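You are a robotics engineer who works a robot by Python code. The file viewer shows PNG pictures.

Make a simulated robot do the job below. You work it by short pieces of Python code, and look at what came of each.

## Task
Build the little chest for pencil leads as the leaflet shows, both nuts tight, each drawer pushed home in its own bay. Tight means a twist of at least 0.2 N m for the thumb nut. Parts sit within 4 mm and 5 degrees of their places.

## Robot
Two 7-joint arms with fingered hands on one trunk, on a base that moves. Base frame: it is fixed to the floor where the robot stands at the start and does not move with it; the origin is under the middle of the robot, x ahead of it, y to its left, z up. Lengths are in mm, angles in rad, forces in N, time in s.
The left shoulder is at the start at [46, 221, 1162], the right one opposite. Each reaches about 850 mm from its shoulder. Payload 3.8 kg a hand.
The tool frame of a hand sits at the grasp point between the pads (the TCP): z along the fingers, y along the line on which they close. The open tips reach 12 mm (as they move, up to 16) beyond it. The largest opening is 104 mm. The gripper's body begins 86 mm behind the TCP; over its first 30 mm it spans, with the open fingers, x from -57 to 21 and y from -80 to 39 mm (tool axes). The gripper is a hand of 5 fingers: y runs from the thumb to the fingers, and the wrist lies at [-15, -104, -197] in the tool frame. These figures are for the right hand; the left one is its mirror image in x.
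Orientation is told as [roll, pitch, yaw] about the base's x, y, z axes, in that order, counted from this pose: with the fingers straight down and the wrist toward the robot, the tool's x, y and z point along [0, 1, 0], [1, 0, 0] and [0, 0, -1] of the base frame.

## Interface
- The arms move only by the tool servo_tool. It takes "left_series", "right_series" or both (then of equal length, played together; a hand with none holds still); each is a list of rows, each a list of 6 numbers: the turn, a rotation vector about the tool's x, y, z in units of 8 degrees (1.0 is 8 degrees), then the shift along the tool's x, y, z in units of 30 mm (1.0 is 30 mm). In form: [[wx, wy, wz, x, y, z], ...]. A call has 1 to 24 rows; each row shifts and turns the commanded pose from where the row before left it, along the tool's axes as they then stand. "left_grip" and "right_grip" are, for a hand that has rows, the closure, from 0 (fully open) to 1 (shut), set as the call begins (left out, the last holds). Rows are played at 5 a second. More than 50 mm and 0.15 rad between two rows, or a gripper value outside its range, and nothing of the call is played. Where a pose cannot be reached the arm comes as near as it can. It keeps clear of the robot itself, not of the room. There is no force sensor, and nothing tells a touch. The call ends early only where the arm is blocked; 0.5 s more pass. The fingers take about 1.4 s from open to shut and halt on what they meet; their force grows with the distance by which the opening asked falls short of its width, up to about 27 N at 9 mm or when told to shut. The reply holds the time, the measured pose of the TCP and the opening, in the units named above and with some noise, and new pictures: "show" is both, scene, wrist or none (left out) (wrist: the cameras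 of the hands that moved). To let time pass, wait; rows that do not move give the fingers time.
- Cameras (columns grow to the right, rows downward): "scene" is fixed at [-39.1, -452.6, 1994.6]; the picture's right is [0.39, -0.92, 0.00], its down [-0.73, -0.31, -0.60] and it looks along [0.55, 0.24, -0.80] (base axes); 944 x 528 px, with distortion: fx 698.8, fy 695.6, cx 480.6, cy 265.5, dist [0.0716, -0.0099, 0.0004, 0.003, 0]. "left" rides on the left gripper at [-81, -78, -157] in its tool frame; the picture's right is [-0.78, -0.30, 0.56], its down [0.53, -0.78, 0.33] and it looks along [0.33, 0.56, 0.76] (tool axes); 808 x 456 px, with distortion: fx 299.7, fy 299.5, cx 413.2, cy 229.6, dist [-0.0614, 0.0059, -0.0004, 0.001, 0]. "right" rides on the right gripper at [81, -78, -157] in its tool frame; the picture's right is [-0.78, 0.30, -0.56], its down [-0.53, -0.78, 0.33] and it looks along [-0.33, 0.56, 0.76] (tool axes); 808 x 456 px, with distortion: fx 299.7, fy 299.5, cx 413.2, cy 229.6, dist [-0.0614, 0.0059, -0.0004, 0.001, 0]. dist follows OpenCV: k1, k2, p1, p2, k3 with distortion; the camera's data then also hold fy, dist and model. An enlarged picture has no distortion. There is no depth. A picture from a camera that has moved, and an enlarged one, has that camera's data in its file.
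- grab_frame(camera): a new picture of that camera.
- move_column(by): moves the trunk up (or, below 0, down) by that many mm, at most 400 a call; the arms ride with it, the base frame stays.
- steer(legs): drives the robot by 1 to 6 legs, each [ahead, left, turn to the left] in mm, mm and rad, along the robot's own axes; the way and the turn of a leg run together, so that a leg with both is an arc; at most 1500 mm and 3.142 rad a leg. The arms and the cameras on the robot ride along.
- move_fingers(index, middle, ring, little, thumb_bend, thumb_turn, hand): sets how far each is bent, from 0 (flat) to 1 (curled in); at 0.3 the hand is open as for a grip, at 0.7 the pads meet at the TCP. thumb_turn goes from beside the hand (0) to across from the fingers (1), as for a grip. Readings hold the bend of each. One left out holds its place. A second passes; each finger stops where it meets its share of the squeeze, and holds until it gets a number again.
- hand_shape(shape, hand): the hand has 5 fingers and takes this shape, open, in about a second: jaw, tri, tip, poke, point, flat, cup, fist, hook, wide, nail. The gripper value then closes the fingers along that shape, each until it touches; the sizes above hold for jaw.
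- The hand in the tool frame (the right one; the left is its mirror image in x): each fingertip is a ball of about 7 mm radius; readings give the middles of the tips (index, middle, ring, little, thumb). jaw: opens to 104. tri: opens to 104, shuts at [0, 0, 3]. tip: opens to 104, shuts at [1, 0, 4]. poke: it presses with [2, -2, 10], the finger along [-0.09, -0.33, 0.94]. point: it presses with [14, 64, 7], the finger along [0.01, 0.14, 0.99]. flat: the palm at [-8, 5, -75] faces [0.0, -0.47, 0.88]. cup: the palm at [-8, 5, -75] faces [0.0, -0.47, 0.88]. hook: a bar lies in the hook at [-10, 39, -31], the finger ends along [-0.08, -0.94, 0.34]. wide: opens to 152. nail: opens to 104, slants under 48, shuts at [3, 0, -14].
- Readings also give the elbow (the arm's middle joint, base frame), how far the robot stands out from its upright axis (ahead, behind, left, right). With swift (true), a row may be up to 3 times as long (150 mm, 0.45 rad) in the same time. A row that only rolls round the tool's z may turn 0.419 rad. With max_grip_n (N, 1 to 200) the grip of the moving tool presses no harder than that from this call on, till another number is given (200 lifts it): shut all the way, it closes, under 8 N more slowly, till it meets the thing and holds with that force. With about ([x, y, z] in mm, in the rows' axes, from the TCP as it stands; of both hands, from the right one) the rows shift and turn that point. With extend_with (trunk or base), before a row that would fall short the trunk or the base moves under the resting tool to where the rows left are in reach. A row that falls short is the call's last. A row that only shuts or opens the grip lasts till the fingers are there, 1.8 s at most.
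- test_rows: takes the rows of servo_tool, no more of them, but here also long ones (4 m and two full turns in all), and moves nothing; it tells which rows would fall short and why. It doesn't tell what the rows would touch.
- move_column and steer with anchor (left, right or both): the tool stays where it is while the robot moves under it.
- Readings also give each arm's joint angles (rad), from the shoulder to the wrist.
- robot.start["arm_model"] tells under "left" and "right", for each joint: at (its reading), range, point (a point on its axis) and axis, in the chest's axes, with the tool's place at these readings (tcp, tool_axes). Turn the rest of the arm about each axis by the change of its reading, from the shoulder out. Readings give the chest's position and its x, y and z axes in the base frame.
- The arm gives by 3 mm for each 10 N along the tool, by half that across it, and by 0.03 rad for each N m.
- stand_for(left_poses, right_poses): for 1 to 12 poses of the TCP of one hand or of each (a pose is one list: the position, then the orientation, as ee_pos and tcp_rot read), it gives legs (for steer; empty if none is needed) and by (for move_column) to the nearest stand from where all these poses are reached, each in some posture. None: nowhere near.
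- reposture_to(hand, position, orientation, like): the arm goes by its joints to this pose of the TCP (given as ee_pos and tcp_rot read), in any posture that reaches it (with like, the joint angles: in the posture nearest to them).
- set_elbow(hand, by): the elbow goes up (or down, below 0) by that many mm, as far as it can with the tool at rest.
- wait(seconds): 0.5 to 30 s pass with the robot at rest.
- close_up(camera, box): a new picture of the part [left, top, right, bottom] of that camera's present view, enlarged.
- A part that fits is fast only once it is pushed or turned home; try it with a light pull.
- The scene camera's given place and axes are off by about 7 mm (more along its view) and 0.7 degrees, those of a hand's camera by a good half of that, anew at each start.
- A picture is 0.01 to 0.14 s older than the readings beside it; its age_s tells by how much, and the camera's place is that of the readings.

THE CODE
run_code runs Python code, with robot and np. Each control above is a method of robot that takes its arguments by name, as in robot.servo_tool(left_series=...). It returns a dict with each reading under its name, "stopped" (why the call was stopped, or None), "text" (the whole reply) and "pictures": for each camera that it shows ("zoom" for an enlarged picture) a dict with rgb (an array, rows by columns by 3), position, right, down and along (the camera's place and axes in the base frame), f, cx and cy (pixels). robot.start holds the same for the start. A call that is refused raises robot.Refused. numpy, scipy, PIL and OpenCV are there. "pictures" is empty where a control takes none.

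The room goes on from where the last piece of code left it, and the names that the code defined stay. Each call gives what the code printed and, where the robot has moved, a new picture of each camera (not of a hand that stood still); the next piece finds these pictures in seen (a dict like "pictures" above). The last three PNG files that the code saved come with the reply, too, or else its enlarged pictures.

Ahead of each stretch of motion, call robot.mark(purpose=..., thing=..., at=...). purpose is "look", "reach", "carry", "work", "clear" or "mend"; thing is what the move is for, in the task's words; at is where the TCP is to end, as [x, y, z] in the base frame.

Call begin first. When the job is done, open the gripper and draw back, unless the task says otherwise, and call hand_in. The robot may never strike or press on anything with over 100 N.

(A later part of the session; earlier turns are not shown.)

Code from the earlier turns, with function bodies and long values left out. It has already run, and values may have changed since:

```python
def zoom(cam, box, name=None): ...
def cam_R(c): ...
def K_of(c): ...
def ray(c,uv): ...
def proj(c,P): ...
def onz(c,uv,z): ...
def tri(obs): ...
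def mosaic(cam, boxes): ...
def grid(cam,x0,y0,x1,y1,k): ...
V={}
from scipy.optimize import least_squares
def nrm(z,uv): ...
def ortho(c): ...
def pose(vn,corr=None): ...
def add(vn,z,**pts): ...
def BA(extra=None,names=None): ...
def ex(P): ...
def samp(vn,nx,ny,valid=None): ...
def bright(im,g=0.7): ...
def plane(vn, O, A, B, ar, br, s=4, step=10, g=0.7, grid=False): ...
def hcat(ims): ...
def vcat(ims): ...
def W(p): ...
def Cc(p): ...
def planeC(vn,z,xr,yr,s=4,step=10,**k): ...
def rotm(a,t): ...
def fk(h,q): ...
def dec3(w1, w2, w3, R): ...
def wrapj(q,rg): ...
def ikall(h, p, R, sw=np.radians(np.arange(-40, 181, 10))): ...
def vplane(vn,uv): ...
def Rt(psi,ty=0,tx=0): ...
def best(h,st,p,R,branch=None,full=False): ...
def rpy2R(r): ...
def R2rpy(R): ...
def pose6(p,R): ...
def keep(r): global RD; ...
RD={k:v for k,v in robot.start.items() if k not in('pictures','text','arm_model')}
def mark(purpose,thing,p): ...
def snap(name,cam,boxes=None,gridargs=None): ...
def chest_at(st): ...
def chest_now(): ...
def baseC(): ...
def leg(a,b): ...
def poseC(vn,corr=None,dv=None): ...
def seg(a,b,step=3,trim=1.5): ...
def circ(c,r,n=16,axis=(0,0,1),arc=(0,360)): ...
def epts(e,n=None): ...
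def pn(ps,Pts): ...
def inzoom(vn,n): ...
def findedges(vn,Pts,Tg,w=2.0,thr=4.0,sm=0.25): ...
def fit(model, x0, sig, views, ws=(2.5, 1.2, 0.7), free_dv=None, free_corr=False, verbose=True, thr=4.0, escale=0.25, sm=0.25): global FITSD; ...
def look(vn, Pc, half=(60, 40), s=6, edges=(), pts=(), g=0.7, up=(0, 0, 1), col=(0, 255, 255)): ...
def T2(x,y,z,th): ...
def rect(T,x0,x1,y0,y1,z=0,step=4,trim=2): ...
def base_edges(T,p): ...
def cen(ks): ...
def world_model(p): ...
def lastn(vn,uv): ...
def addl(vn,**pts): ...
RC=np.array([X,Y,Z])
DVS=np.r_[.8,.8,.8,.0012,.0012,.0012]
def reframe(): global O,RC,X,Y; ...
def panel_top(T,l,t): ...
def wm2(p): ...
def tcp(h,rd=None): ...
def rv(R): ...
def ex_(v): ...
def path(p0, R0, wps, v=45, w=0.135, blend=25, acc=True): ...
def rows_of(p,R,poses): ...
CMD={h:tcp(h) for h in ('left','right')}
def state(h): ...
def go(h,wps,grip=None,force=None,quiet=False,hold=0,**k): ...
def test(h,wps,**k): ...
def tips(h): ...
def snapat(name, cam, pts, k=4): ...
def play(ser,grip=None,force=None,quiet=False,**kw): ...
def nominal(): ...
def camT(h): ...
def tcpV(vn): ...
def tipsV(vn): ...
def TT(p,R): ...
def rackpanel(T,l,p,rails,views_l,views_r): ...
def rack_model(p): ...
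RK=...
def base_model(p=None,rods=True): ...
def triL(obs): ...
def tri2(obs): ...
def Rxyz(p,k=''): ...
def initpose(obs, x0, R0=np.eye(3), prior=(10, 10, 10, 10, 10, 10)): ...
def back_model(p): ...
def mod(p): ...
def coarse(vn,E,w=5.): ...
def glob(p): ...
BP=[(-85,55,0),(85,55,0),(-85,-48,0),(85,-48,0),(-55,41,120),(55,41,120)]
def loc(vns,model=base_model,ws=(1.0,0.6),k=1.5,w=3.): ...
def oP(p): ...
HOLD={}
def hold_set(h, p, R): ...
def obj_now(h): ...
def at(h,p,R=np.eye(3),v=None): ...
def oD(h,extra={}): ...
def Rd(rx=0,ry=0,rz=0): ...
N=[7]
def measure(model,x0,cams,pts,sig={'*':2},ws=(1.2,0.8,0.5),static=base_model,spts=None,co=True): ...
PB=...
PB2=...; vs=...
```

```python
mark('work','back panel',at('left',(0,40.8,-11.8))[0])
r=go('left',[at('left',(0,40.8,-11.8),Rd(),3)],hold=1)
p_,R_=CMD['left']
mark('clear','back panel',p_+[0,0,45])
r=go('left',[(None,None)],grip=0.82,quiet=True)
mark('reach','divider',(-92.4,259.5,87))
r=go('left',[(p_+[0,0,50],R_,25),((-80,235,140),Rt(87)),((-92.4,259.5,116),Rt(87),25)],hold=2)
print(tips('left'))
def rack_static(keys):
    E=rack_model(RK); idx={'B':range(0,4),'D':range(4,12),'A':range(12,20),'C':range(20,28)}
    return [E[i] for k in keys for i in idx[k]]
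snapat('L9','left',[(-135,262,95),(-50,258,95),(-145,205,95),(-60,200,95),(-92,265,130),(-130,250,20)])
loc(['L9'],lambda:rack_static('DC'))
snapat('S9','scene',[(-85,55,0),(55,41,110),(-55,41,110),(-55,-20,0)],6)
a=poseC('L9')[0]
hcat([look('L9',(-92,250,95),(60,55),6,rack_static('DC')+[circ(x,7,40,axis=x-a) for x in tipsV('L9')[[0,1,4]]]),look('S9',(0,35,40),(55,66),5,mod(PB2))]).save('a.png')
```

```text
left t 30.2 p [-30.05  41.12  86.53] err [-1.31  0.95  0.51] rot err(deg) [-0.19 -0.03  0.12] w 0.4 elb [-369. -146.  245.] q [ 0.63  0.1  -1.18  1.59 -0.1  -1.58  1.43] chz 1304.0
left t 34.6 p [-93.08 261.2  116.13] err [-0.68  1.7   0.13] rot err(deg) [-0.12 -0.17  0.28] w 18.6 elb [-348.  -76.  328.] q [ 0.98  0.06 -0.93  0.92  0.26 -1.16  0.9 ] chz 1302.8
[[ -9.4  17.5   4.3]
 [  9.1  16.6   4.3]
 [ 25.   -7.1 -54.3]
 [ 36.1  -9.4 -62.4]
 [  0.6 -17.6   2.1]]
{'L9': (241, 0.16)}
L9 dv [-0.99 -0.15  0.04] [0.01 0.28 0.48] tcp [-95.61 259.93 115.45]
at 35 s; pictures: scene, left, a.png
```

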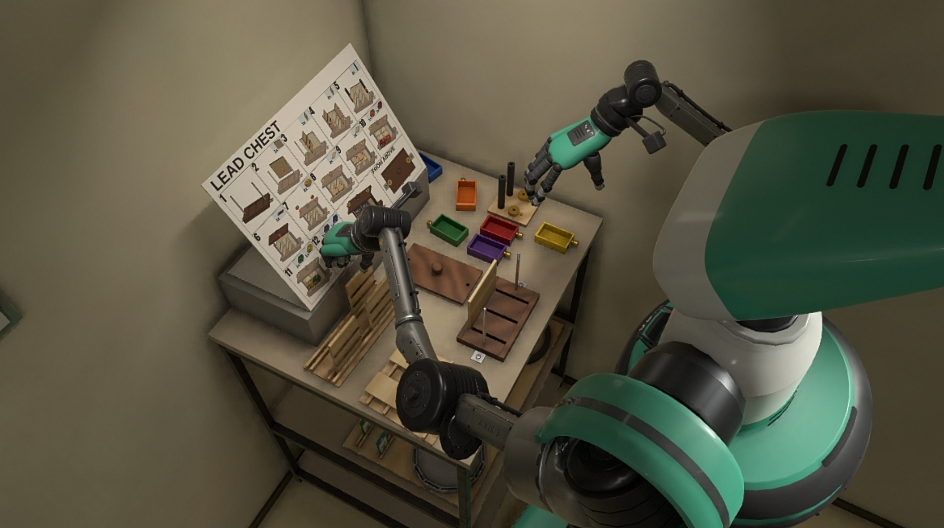

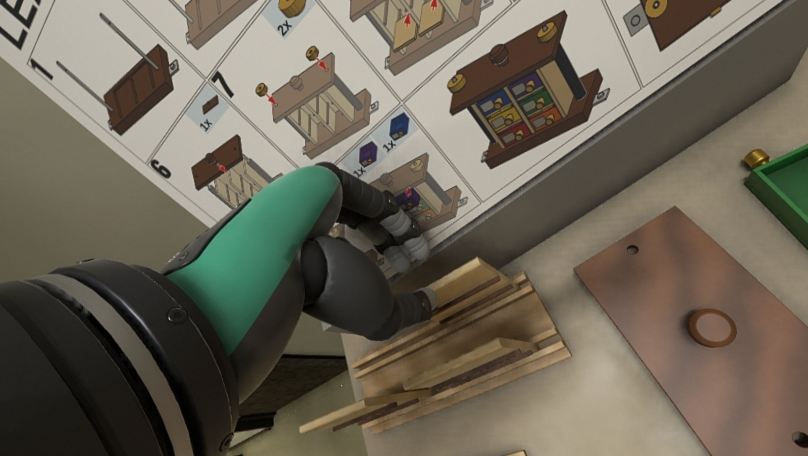

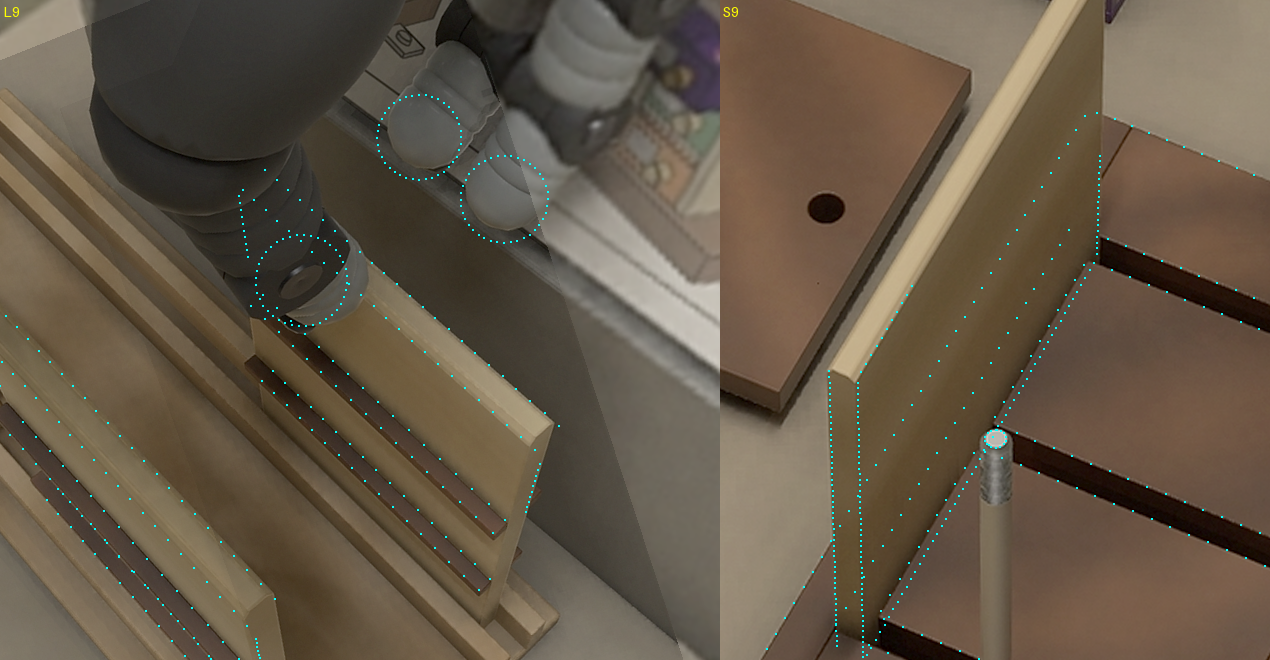

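```python
r=go('left',[((-92.4,260,104),Rt(87,0,-2),12),((-92.4,260,87),Rt(87,0,-2),9)],grip=0.87,blend=0,quiet=True)
r=go('left',[(None,None)],grip=1,force=20); print(tips('left'))
print(Rt(87,0,-2)[:,2], HOLD['left'][1][:,2], CMD['left'][1].T@[0,0,1])
```

```text
left t 37.2 p [-94.55 262.09  87.03] err [-2.15  2.09  0.03] rot err(deg) [-0.34  0.02  0.1 ] w 2.3 elb [-340.  -85.  320.] q [ 0.95  0.04 -0.95  0.86  0.2  -1.07  0.94] chz 1303.1
[[ -7.8   7.5   4.2]
 [  8.7   7.4   2.6]
 [ 24.3  -6.5 -60.4]
 [ 36.   -7.7 -66.4]
 [  0.   -8.5   2.1]]
[ 0.    0.03 -1.  ] [-0.06  0.07 -1.  ] [ 0.    0.03 -1.  ]
at 37 s; pictures: scene, left
```

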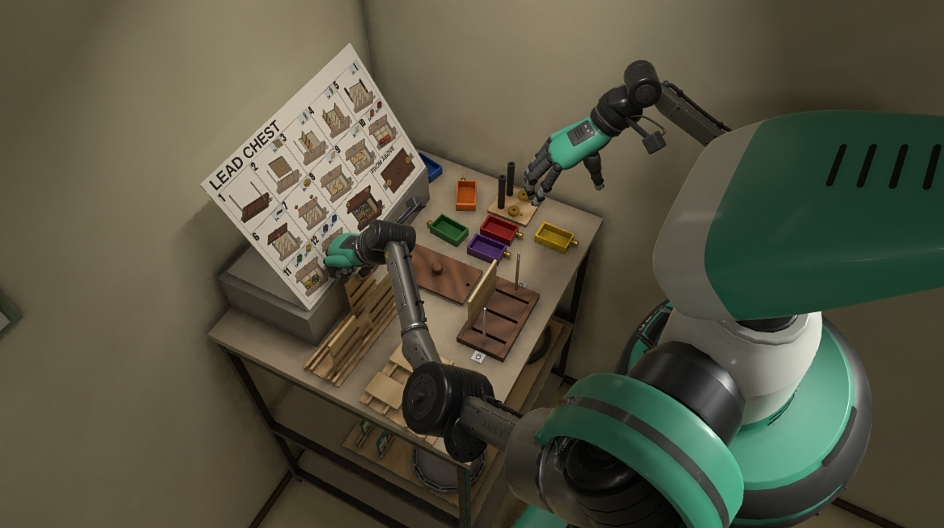

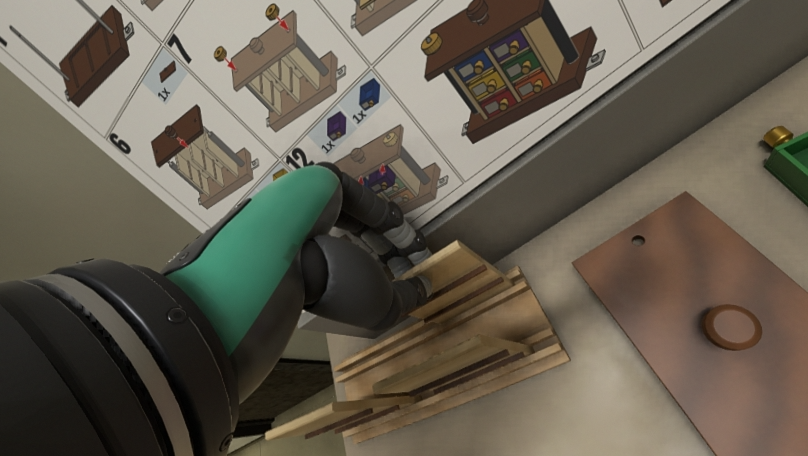

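```python
c,Rc=CMD['left']
# expected pose in the hand (as the back panel settled): leaning 3.8 deg toward the thumb
Rin=rotm([1,0,0],np.radians(-3.8))@Rt(90).T
HOLD['left']=(np.array([0,-1,3.])+Rin@[0,0,-95],Rin)
mark('carry','divider',at('left',(0,0,-10),Rd(rz=-90))[0])
wps=[(c+[0,0,18],Rc,10),(c+[0,-5,128],Rc,35),at('left',(-15,60,125),Rd(rz=-70)),at('left',(0,-7,118),Rd(rz=-90),35),at('left',(0,-7,12),Rd(rz=-90),28)]
test('left',wps)
r=go('left',wps,blend=15,hold=3); print(tips('left'))
def wall_model(p,front,rails=True,seen=None):
    # local x along the wall, -y the face that the hand camera sees, z up ; front = +1/-1: the end toward the robot
    T=TT((p['x'],p['y'],p['z']),Rxyz(p)); l=36.95;t=3.0;H=106.2;c=1.3;f=front
    hv=[v for v in V if v[0] in (seen or 'L')]; sv=[v for v in V if v[0]=='S']; al=[v for v in V if v[0]!='S']
    E=[(seg(T(f*12,-t,H-c),T(f*l,-t,H-c),1.5),hv),(seg(T(f*12,t-.6,H-.3),T(f*l,t-.6,H-.3),1.5),hv),(seg(T(-l,-t,c),T(l,-t,c),2),hv),
       (seg(T(f*l,-t,c),T(f*l,-t,H-c),2),None),(seg(T(f*l,t,c),T(f*l,t,H-c),2),None),(seg(T(f*l,-t+1,0),T(f*l,t-1,0),1,.2),None),(seg(T(-f*l,-t,c),T(-f*l,-t,30),2),hv)]
    for zr in (H-34.7,H-66.8): E+=[(seg(T(-l+2,-t,zr),T(l-2,-t,zr),3),hv)]
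    return E
WP=[(-85,55,0),(85,55,0),(-85,-48,0),(85,-48,0),(0,-45,120),(0,35,120)]
snapat('L10','left',WP);snapat('R10','right',WP);snapat('S10','scene',[(-60,-48,0),(60,-48,0),(0,-45,120),(0,35,120)],6);N[0]=11
loc(['L10','R10'])
PD=oD('left'); E=wall_model(PD,1)+base_model()
hcat([look(v,(0,-5,50),(60,80),4.3,E) for v in ('L10','R10','S10')]).save('a.png')
```

```text
22 rows: every row is in reach
left t 42.8 p [  1.79  -4.82 109.33] err [ 0.59  2.18 -0.59] rot err(deg) [-0.06  0.1   0.19] w 1.3 elb [-399. -105.  280.] q [ 0.79  0.22 -1.11  1.55  0.95 -1.18 -0.3 ] chz 1303.3
[[-10.    6.4   3.9]
 [  8.1   6.5   4.1]
 [ 24.9  -5.1 -64.9]
 [ 37.6  -6.5 -71.8]
 [ -0.4  -9.    2.2]]
{'L10': (250, 0.12), 'R10': (288, 0.12)}
L10 dv [0.03 2.02 0.18] [1.06 0.1  0.53] tcp [  0.31  -5.13 109.96]
R10 dv [-0.32 -0.37  0.41] [ 0.18 -0.53  0.57] tcp [119.79 -60.54 272.15]
at 43 s; pictures: scene, left, a.png
```

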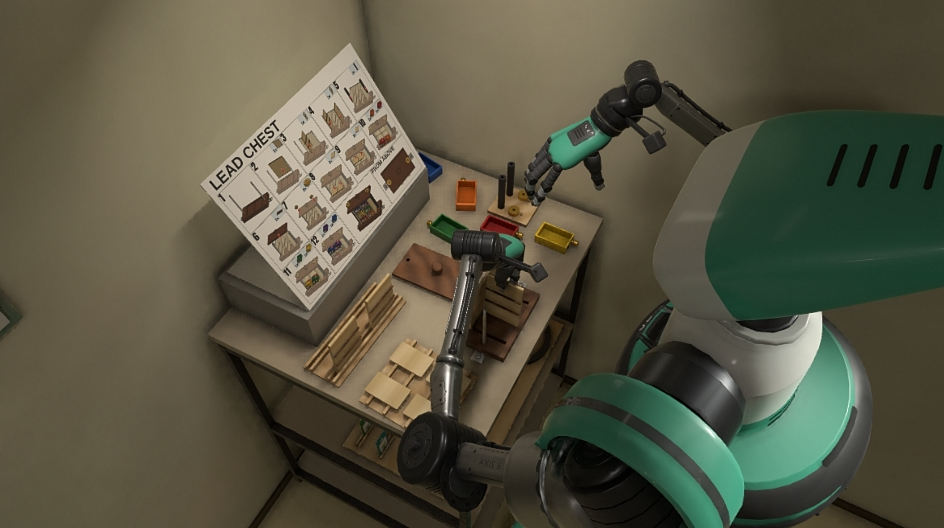

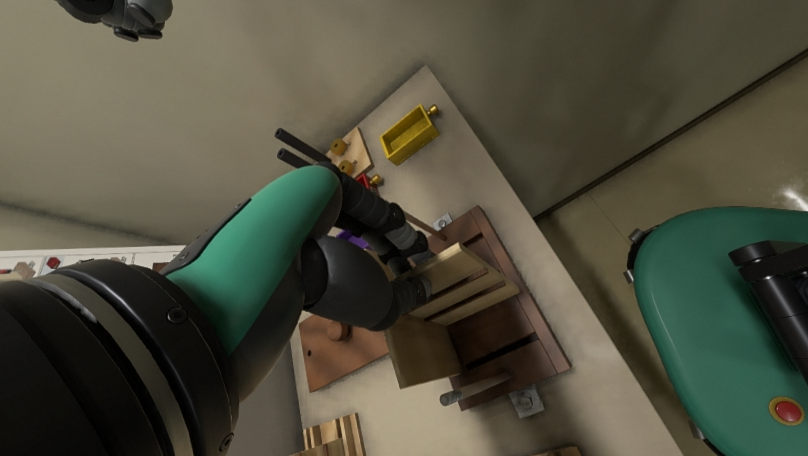

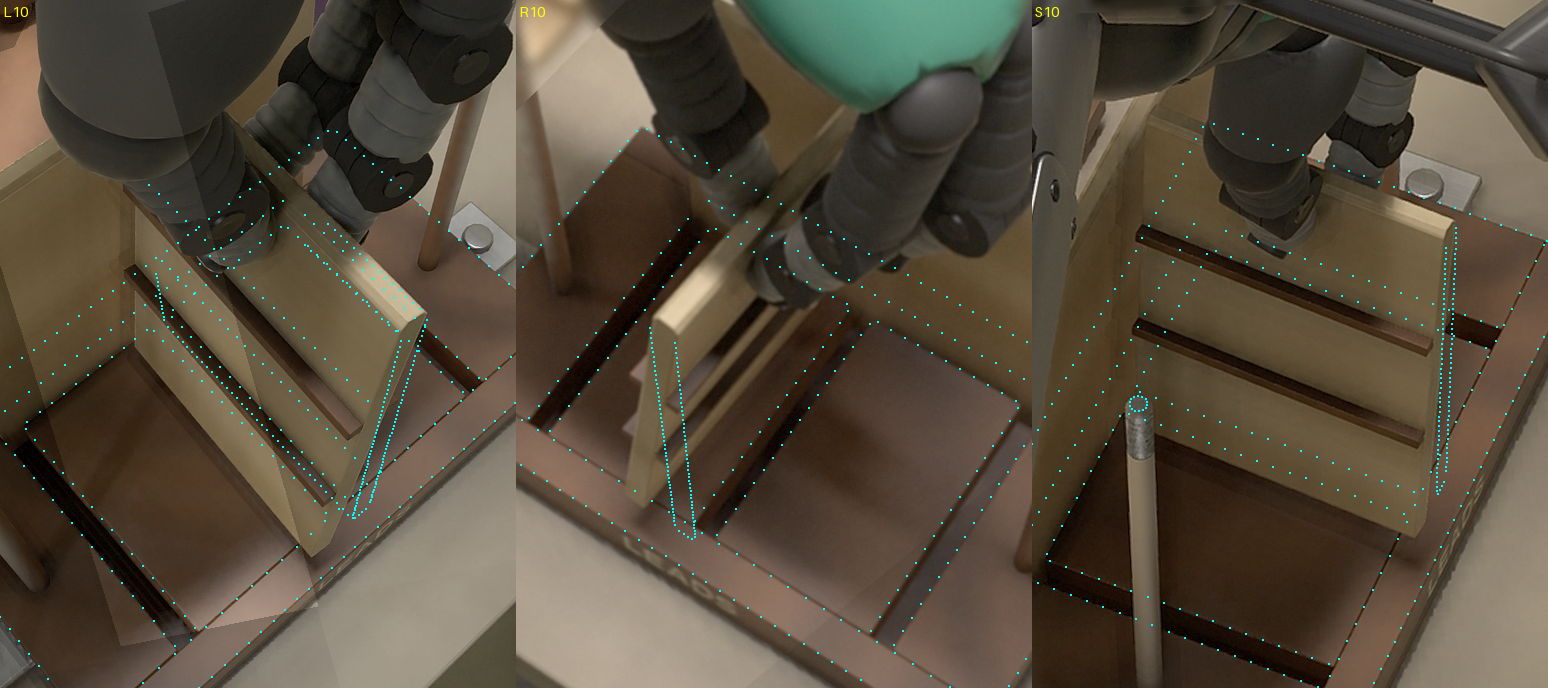

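```python
def Rxyz(p,k=''): return ex_(np.radians([p[k+'rx'],p[k+'ry'],p[k+'rz']]))
def initpose(obs,p0,R0,prior=(10,10,10,10,10,10)):
    def r_(y):
        R=ex_(np.radians(y[3:]))@R0; r=[]
        for vn,n,m in obs:
            a,d=pn(poseC(vn),p0+y[:3]+R@np.array(m,float)); r+=list((a-n)*d/0.4)
        return np.r_[r,y/prior]
    s=least_squares(r_,np.zeros(6)); print('init res',np.round(s.fun[:-6]*0.4,1)); y=s.x
    return dict(zip(('x','y','z','rx','ry','rz'),np.r_[p0+y[:3],np.degrees(rv(ex_(np.radians(y[3:]))@R0))]))
l=36.95;H=106.2;c=1.3
obs=[(v,lastn(v,uv),m) for v,uv,m in (('L10',(402,325),(l,-3,H-c)),('L10',(309,556),(l,-3,c)),('L10',(135,343),(-l,-3,c)),('R10',(160,335),(l,3,H-c)),('R10',(137,322),(l,-3,H-c)),('R10',(111,492),(l,-3,c)),('R10',(130,503),(l,3,c)),('S10',(414,238),(l,-3,H-c)),('S10',(381,535),(l,-3,c)))]
PD=initpose(obs,*obj_now('left'))
mD=lambda p:wall_model(p,1,seen='LS')
PD=fit(lambda p:mD(p)+base_model(),PD,{'*':2},['L10','R10','S10'],ws=(1.2,0.8,0.5),free_dv={v:DVS*1.5 for v in ('L10','R10')})
def rel(p,R0): 
    q,R=oP(p); print('pos',q,'rot off (deg, chest axes)',np.degrees(rv(R@R0.T)))
rel(PD,Rd(rz=-90)); print({k:round(float(v),2) for k,v in FITSD.items()})
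E=mD(PD); hcat([look(v,(0,-5,50),(60,80),4.3,E) for v in ('L10','R10','S10')]).save('a.png')
```

```text
init res [ 0.5 -0.  -0.5 -0.3 -0.3  0.1 -0.1  0.5  0.4 -0.5 -0.1 -0.4 -0.7  0.4 -0.3 -0.2 -0.2  0.2]
{'L10': (466, 0.06), 'R10': (386, 0.1), 'S10': (464, 0.08)}
pos [-13.11  -7.7   13.56] rot off (deg, chest axes) [-0.89  8.25 -3.01]
{'x': 0.11, 'y': 0.12, 'z': 0.23, 'rx': 0.12, 'ry': 0.11, 'rz': 0.15}
at 43 s; pictures: a.png
```

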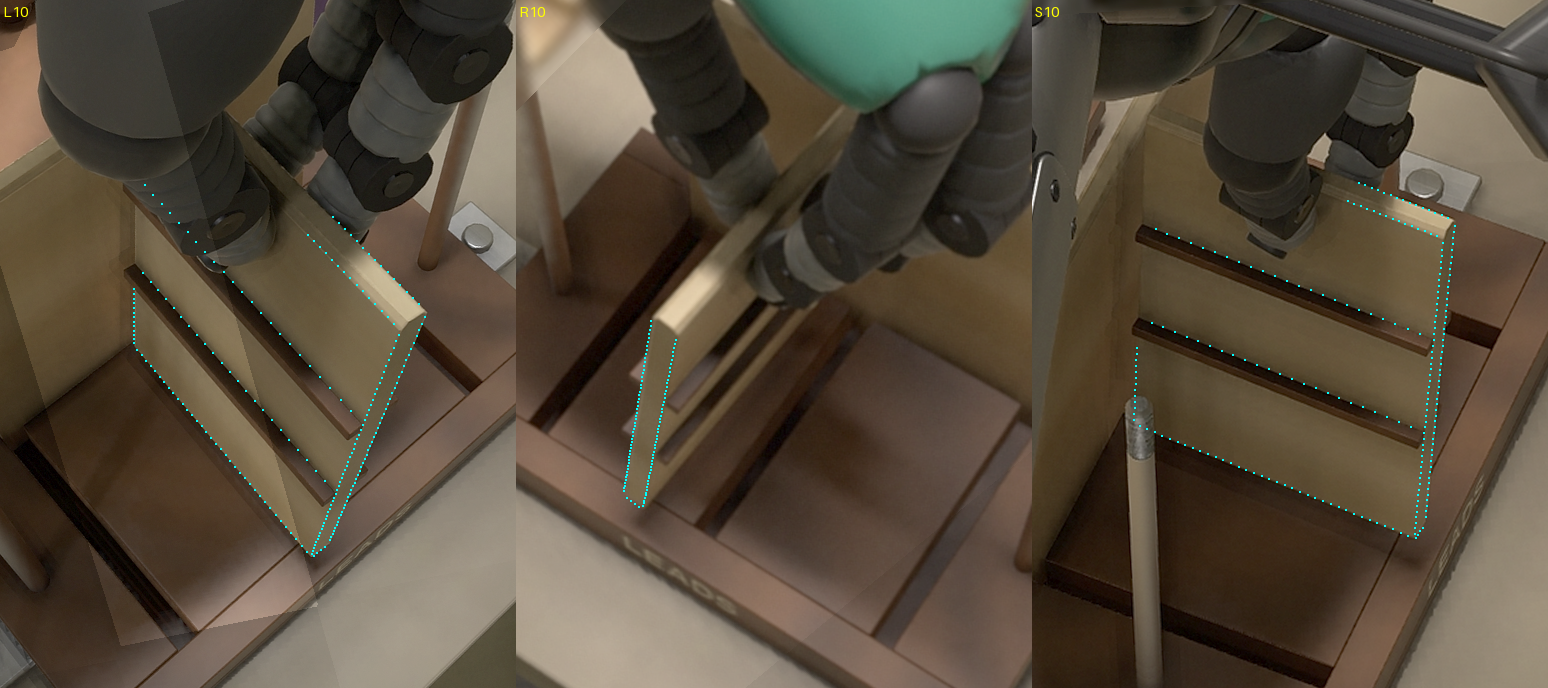

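```python
hold_set('left',*oP(PD)); HL0=HOLD['left']; print(HL0[0],np.degrees(rv(HL0[1]@Rt(90))))
RW=Rd(rz=-90)
r=go('left',[at('left',(0,-1.5,8),RW,12),at('left',(0,0,3.2),RW,5)],blend=3,hold=3)
SP=[(-60,-48,0),(60,-48,0),(0,-45,110),(0,35,110)]
PD,vs=measure(mD,oD('left'),['left','right','scene'],WP,spts=SP); rel(PD,RW)
E=mD(PD)+base_model(); hcat([look(v,(0,-5,45),(60,75),4.3,E) for v in vs]).save('a.png')
```

```text
[-0.7  -7.89 97.1 ] [ 4.45 -0.79  3.04]
left t 44.4 p [ 1.29  1.86 99.83] err [ 0.97  2.29 -0.79] rot err(deg) [-0.16  0.11  0.14] w 1.7 elb [-424. -120.  268.] q [ 0.7   0.29 -1.06  1.6   0.94 -1.01 -0.33] chz 1303.3
{'L11': (259, 0.12), 'R11': (291, 0.12)}
L11 dv [-0.61  0.7   0.67] [0.4  0.04 0.05] tcp [ -0.08   1.93 100.41]
R11 dv [-0.4  -0.34  0.44] [ 0.32 -0.49  0.59] tcp [119.67 -60.5  272.1 ]
{'L11': (443, 0.11), 'R11': (362, 0.13), 'S11': (420, 0.1)}
{'x': 1.08, 'y': -0.59, 'z': 3.76, 'rx': -0.27, 'ry': 0.16, 'rz': -90.17} {'x': 0.18, 'y': 0.13, 'z': 0.37, 'rx': 0.16, 'ry': 0.13, 'rz': 0.25}
pos [ 1.08 -0.59  3.76] rot off (deg, chest axes) [-0.07  0.27 -0.17]
at 44 s; pictures: scene, left, a.png
```

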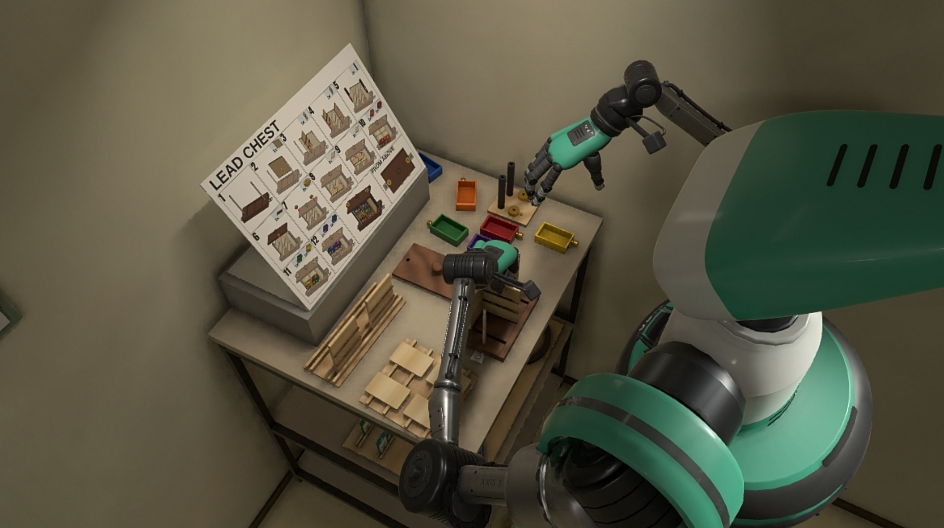

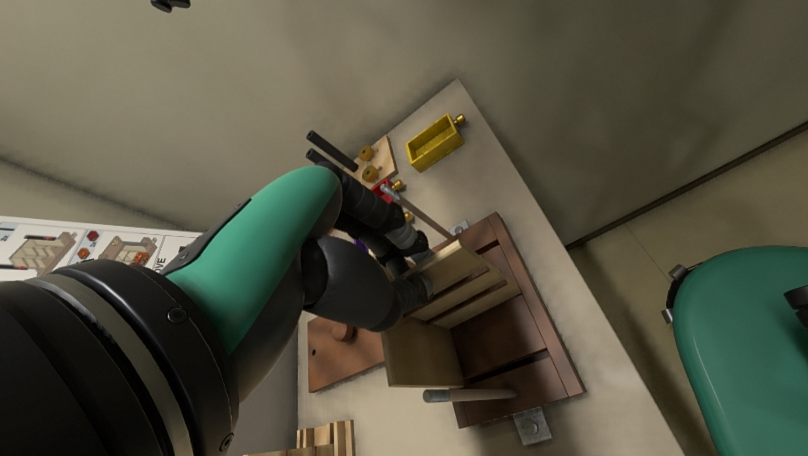

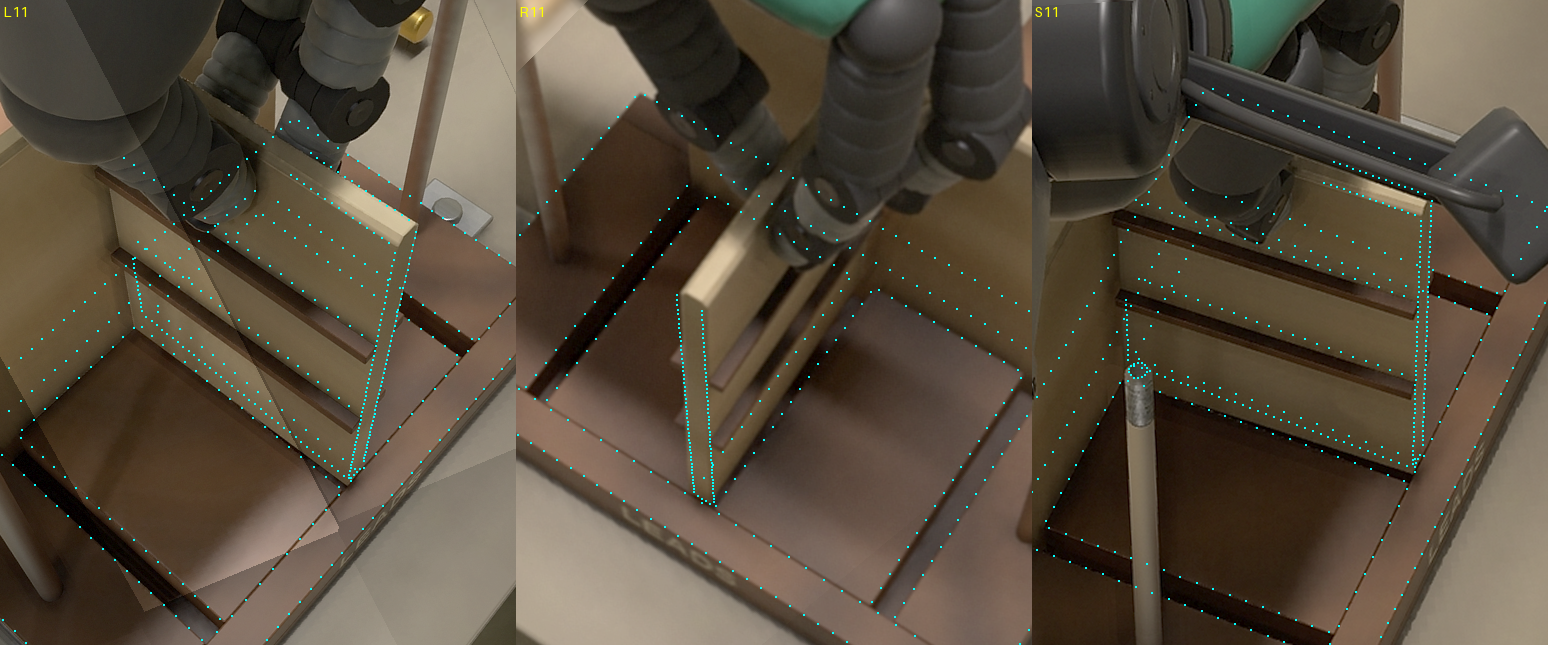

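```python
def refit(model,x0,vs,sig={'*':2},ws=(1.2,0.8,0.5),static=base_model):
    hv=[v for v in vs if v[0]!='S']
    x=fit(lambda p:model(p)+static(),x0,sig,vs,ws=ws,free_dv={v:DVS*1.5 for v in hv}); print(x,{k:round(float(v),2) for k,v in FITSD.items()}); return x
PD=refit(mD,oD('left'),vs); rel(PD,RW)
E=mD(PD)+base_model(); hcat([look(v,(0,-20,35),(40,60),6.5,E) for v in vs]).save('a.png')
```

```text
{'L11': (471, 0.1), 'R11': (383, 0.12), 'S11': (435, 0.1)}
{'x': -1.07, 'y': -1.15, 'z': 2.65, 'rx': -1.4, 'ry': 0.64, 'rz': -88.97} {'x': 0.15, 'y': 0.12, 'z': 0.3, 'rx': 0.14, 'ry': 0.12, 'rz': 0.19}
pos [-1.07 -1.15  2.65] rot off (deg, chest axes) [-0.49  1.3   1.03]
at 44 s; pictures: a.png
```

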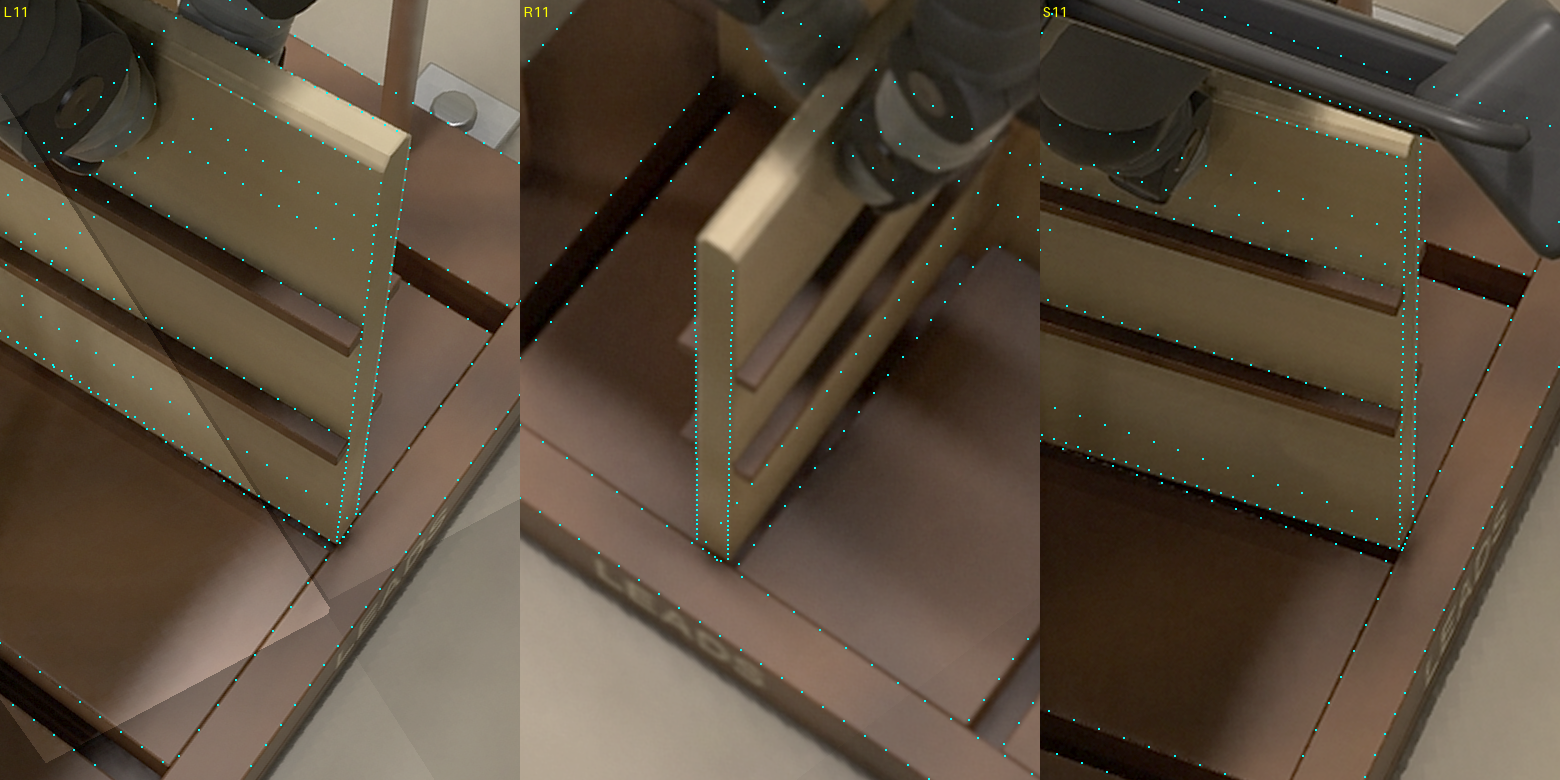

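```python
hold_set('left',*oP(PD)); HL0=HOLD['left']
r=go('left',[at('left',(0.1,0.25,1.5),RW,2.5),at('left',(0.1,0.25,-2),RW,2.5),at('left',(0,0.25,-9),RW,3.5)],blend=0,hold=2)
PD,vs=measure(mD,oD('left'),['left','right','scene'],WP,spts=SP,co=False); rel(PD,RW)
E=mD(PD)+base_model(); hcat([look(v,(0,-20,35),(40,60),6.5,E) for v in vs]).save('a.png')
```

```text
left t 46.1 p [ 0.71  0.21 96.73] err [1.54 0.07 7.75] rot err(deg) [ 0.28 -0.39  0.1 ] w 2.5 elb [-426. -124.  264.] q [ 0.68  0.3  -1.06  1.6   0.95 -0.97 -0.38] chz 1302.9
{'L12': (248, 0.12), 'R12': (294, 0.12)}
L12 dv [0.79 0.11 0.02] [ 0.06 -0.48 -0.51] tcp [ 0.05  1.44 96.28]
R12 dv [-0.2  -0.29  0.49] [ 0.45 -0.64  1.12] tcp [119.22 -61.45 272.29]
{'L12': (433, 0.11), 'R12': (366, 0.11), 'S12': (434, 0.1)}
{'x': -0.89, 'y': 0.57, 'z': -8.13, 'rx': 0.01, 'ry': 1.07, 'rz': -90.02} {'x': 0.17, 'y': 0.13, 'z': 0.35, 'rx': 0.15, 'ry': 0.13, 'rz': 0.2}
pos [-0.89  0.57 -8.13] rot off (deg, chest axes) [ 0.69  0.67 -0.02]
at 46 s; pictures: scene, left, a.png
```

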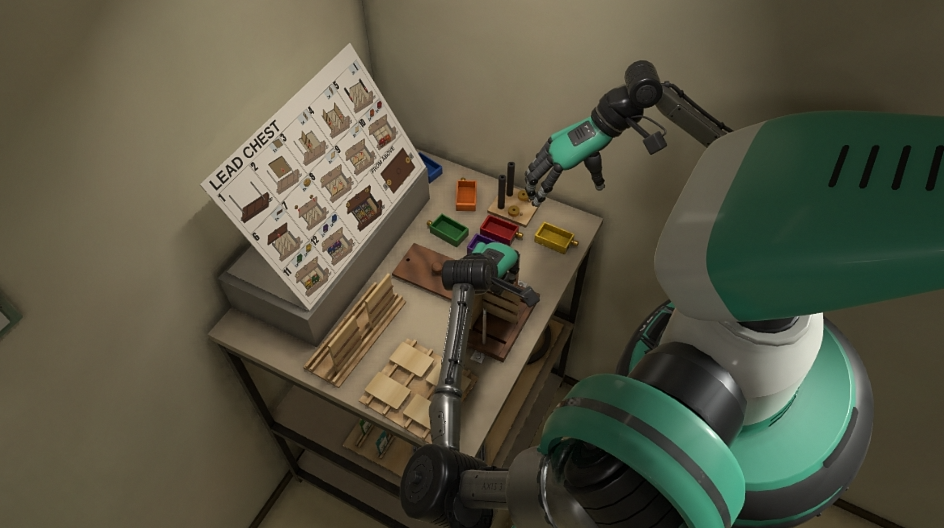

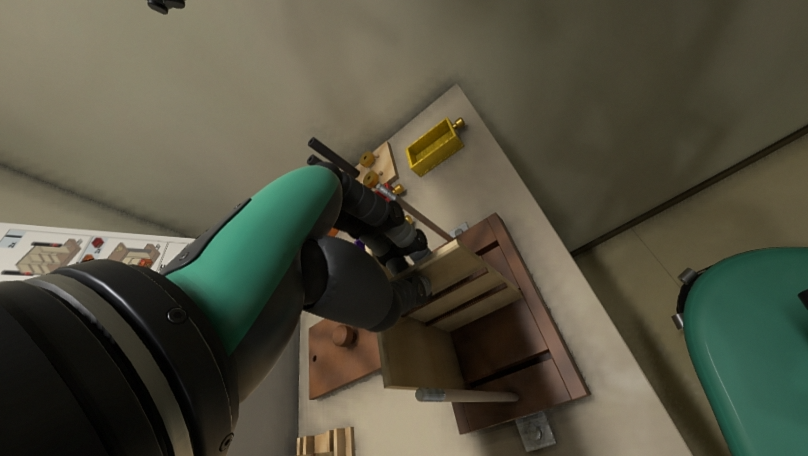

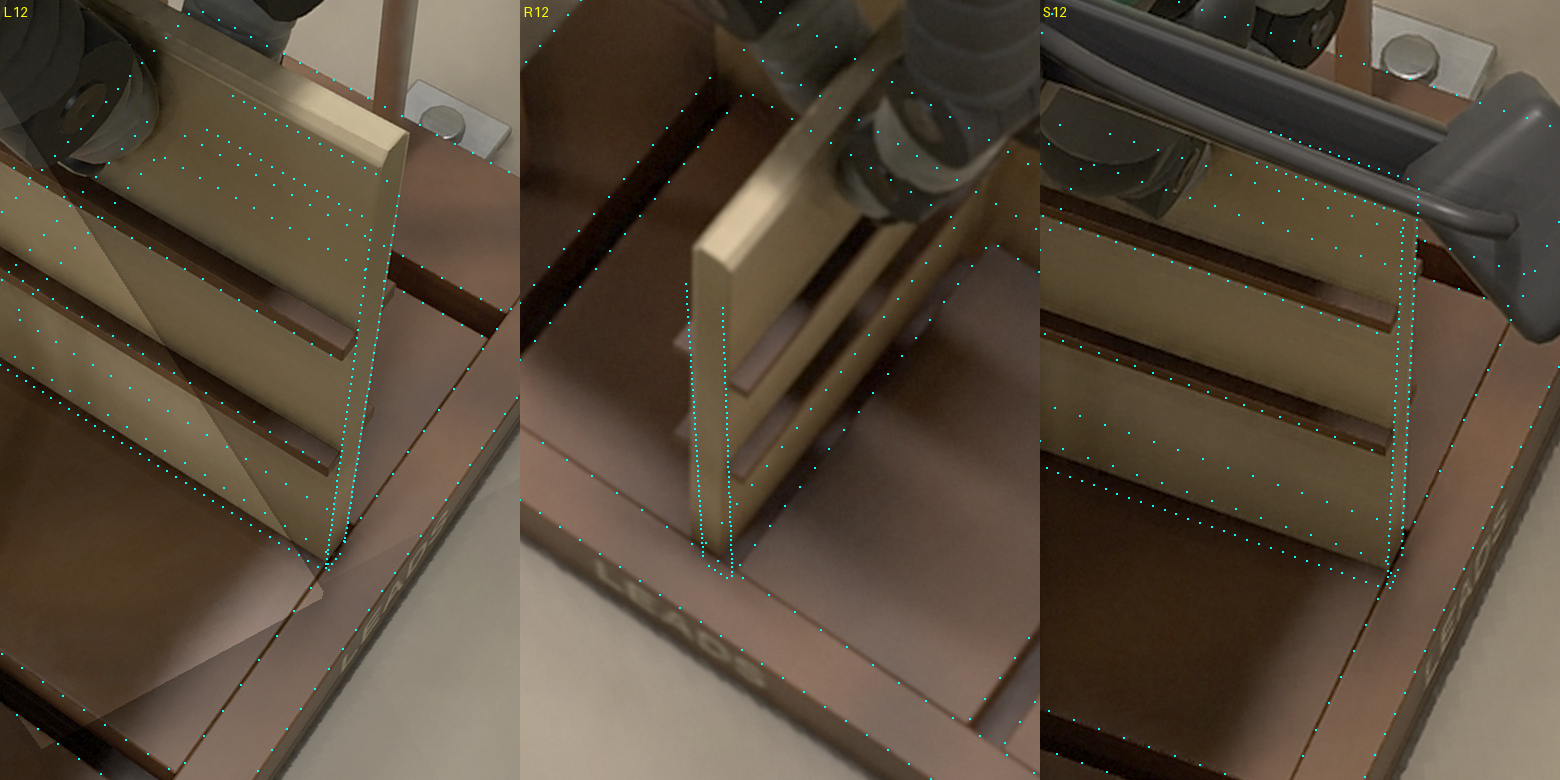

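```python
obs=[(v,lastn(v,uv),m) for v,uv,m in (('L12',(383,166),(l,-3,H-c)),('L12',(326,560),(l,-3,c)),('R12',(212,271),(l,3,H-c)),('R12',(173,252),(l,-3,H-c)),('R12',(172,535),(l,-3,c)),('R12',(205,556),(l,3,c)),('S12',(347,572),(l,-3,c)))]
PD=initpose(obs,np.array([-2,0,0.]),RW,prior=(3,3,3,2,2,2))
PD=refit(mD,PD,vs); rel(PD,RW)
E=mD(PD)+base_model(); hcat([look(v,(0,-20,35),(40,60),6.5,E) for v in vs]).save('a.png')
print(tips('left'))
```

```text
init res [-0.   0.3 -0.1  0.2 -0.3  0.3  0.2 -0.1 -0.1  0.2 -0.3 -0.2  0.  -0.6]
{'L12': (464, 0.07), 'R12': (395, 0.1), 'S12': (447, 0.1)}
{'x': -2.72, 'y': -0.33, 'z': 0.38, 'rx': -1.74, 'ry': 1.76, 'rz': -90.06} {'x': 0.13, 'y': 0.11, 'z': 0.26, 'rx': 0.12, 'ry': 0.12, 'rz': 0.16}
pos [-2.72 -0.33  0.38] rot off (deg, chest axes) [ 0.01  2.23 -0.07]
[[-10.    6.4   3.9]
 [  8.    7.2   4. ]
 [ 24.9  -5.1 -64.9]
 [ 37.6  -6.5 -71.8]
 [ -0.5  -8.2   2.2]]
at 46 s; pictures: a.png
```

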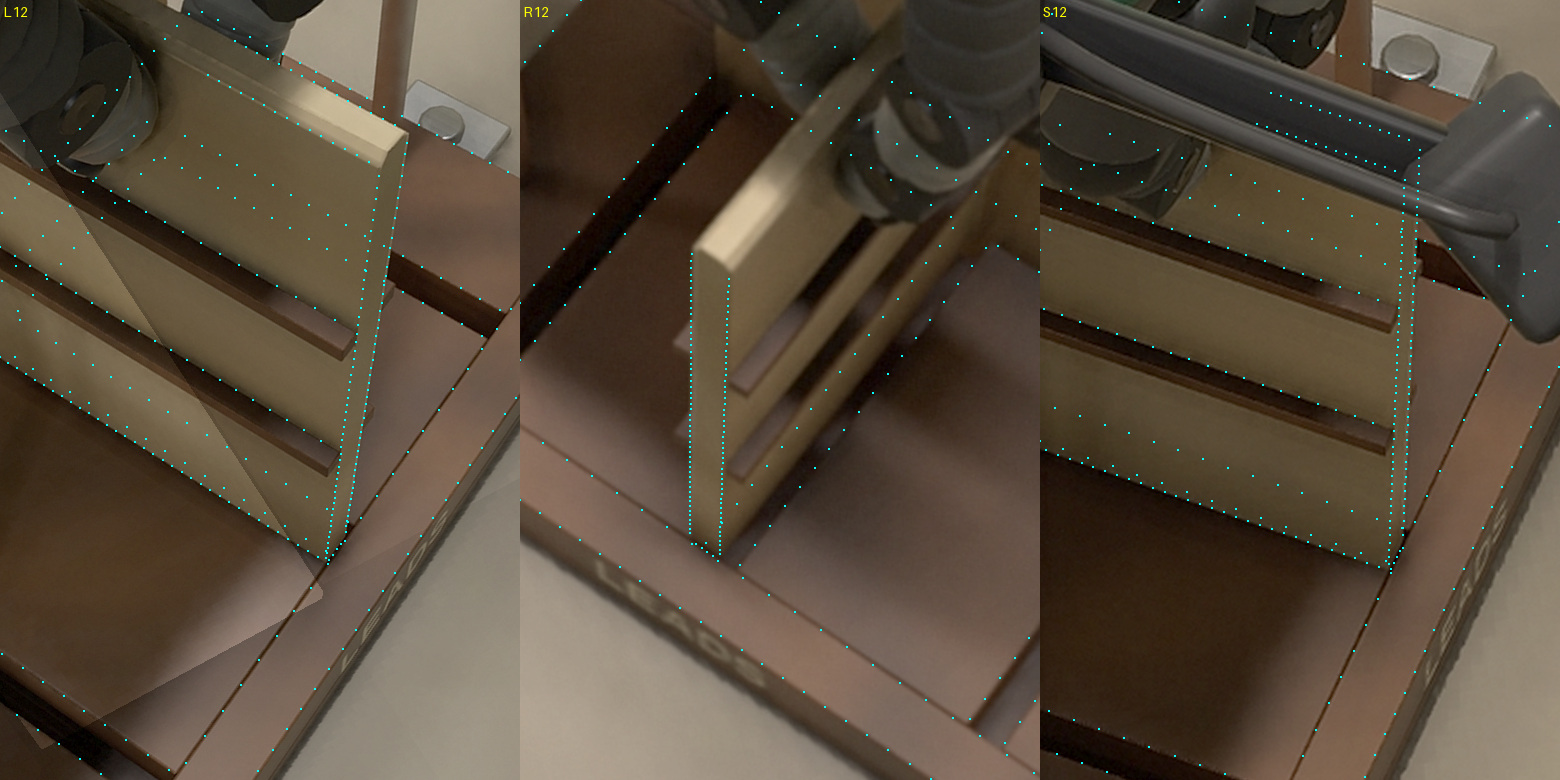

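```python
def snap(name,cam,boxes=None,gridargs=None):
    c=robot.grab_frame(camera=cam)['pictures'][cam]
    V[name]=dict(cam=cam,c=c,z=[],rd=dict(RD),cmd=dict(CMD))
    if boxes: V[name]['z']=[zoom(cam,b) for b in boxes]
    if gridargs: V[name]['z']+=grid(cam,*gridargs)
    return V[name]
def inhand(vn,P_):
    p,R=tcpV(vn); q,Q=oP(P_); return R.T@(q-p),R.T@Q
pa,Ra=tcpV('L12'); ih=inhand('L12',PD); print(ih[0],np.degrees(rv(ih[1]@Rt(90))))
c_,Rc=CMD['left']; off=np.array([-0.4,2.3,-0.2])
HOLD['left']=(ih[0]+Rc.T@off,ih[1])
mark('mend','divider',at('left',(0,0,2.5),RW)[0])
r=go('left',[at('left',(-2.7,-0.2,1.8),RW@Rd(rx=0),6),at('left',(0.3,0,2.8),RW,4)],blend=1.5,hold=3,grip=1,force=12)
PD,vs=measure(mD,oD('left'),['left','right','scene'],WP,spts=SP,co=False,ws=(2,1.2,0.8,0.5)); rel(PD,RW)
ih=inhand(vs[0],PD); print(ih[0],np.degrees(rv(ih[1]@Rt(90))))
E=mD(PD)+base_model(); hcat([look(v,(0,-20,35),(40,60),6.5,E) for v in vs]).save('a.png')
```

```text
[ -3.89 -13.25  94.96] [ 8.45 -1.39  2.21]
left t 47.4 p [-2.38  1.28 98.73] err [-2.12  1.78 -0.22] rot err(deg) [-0.09 -0.01 -0.06] w 2.6 elb [-435. -126.  263.] q [ 0.66  0.33 -1.05  1.63  0.97 -0.94 -0.4 ] chz 1301.8
{'L13': (254, 0.12), 'R13': (280, 0.11)}
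L13 dv [1.23 1.67 0.71] [0.96 0.02 0.23] tcp [-1.05  1.24 98.74]
R13 dv [0.16 0.01 0.79] [ 0.54 -0.51  0.67] tcp [119.52 -60.54 272.18]
{'L13': (441, 0.15), 'R13': (338, 0.13), 'S13': (440, 0.1)}
{'x': 0.14, 'y': -1.22, 'z': 2.17, 'rx': -1.01, 'ry': -0.55, 'rz': -90.24} {'x': 0.18, 'y': 0.14, 'z': 0.34, 'rx': 0.15, 'ry': 0.14, 'rz': 0.23}
pos [ 0.14 -1.22  2.17] rot off (deg, chest axes) [-0.99  0.29 -0.24]
[ -4.63 -13.23  95.51] [ 8.81 -2.38  2.33]
at 47 s; pictures: scene, a.png
```

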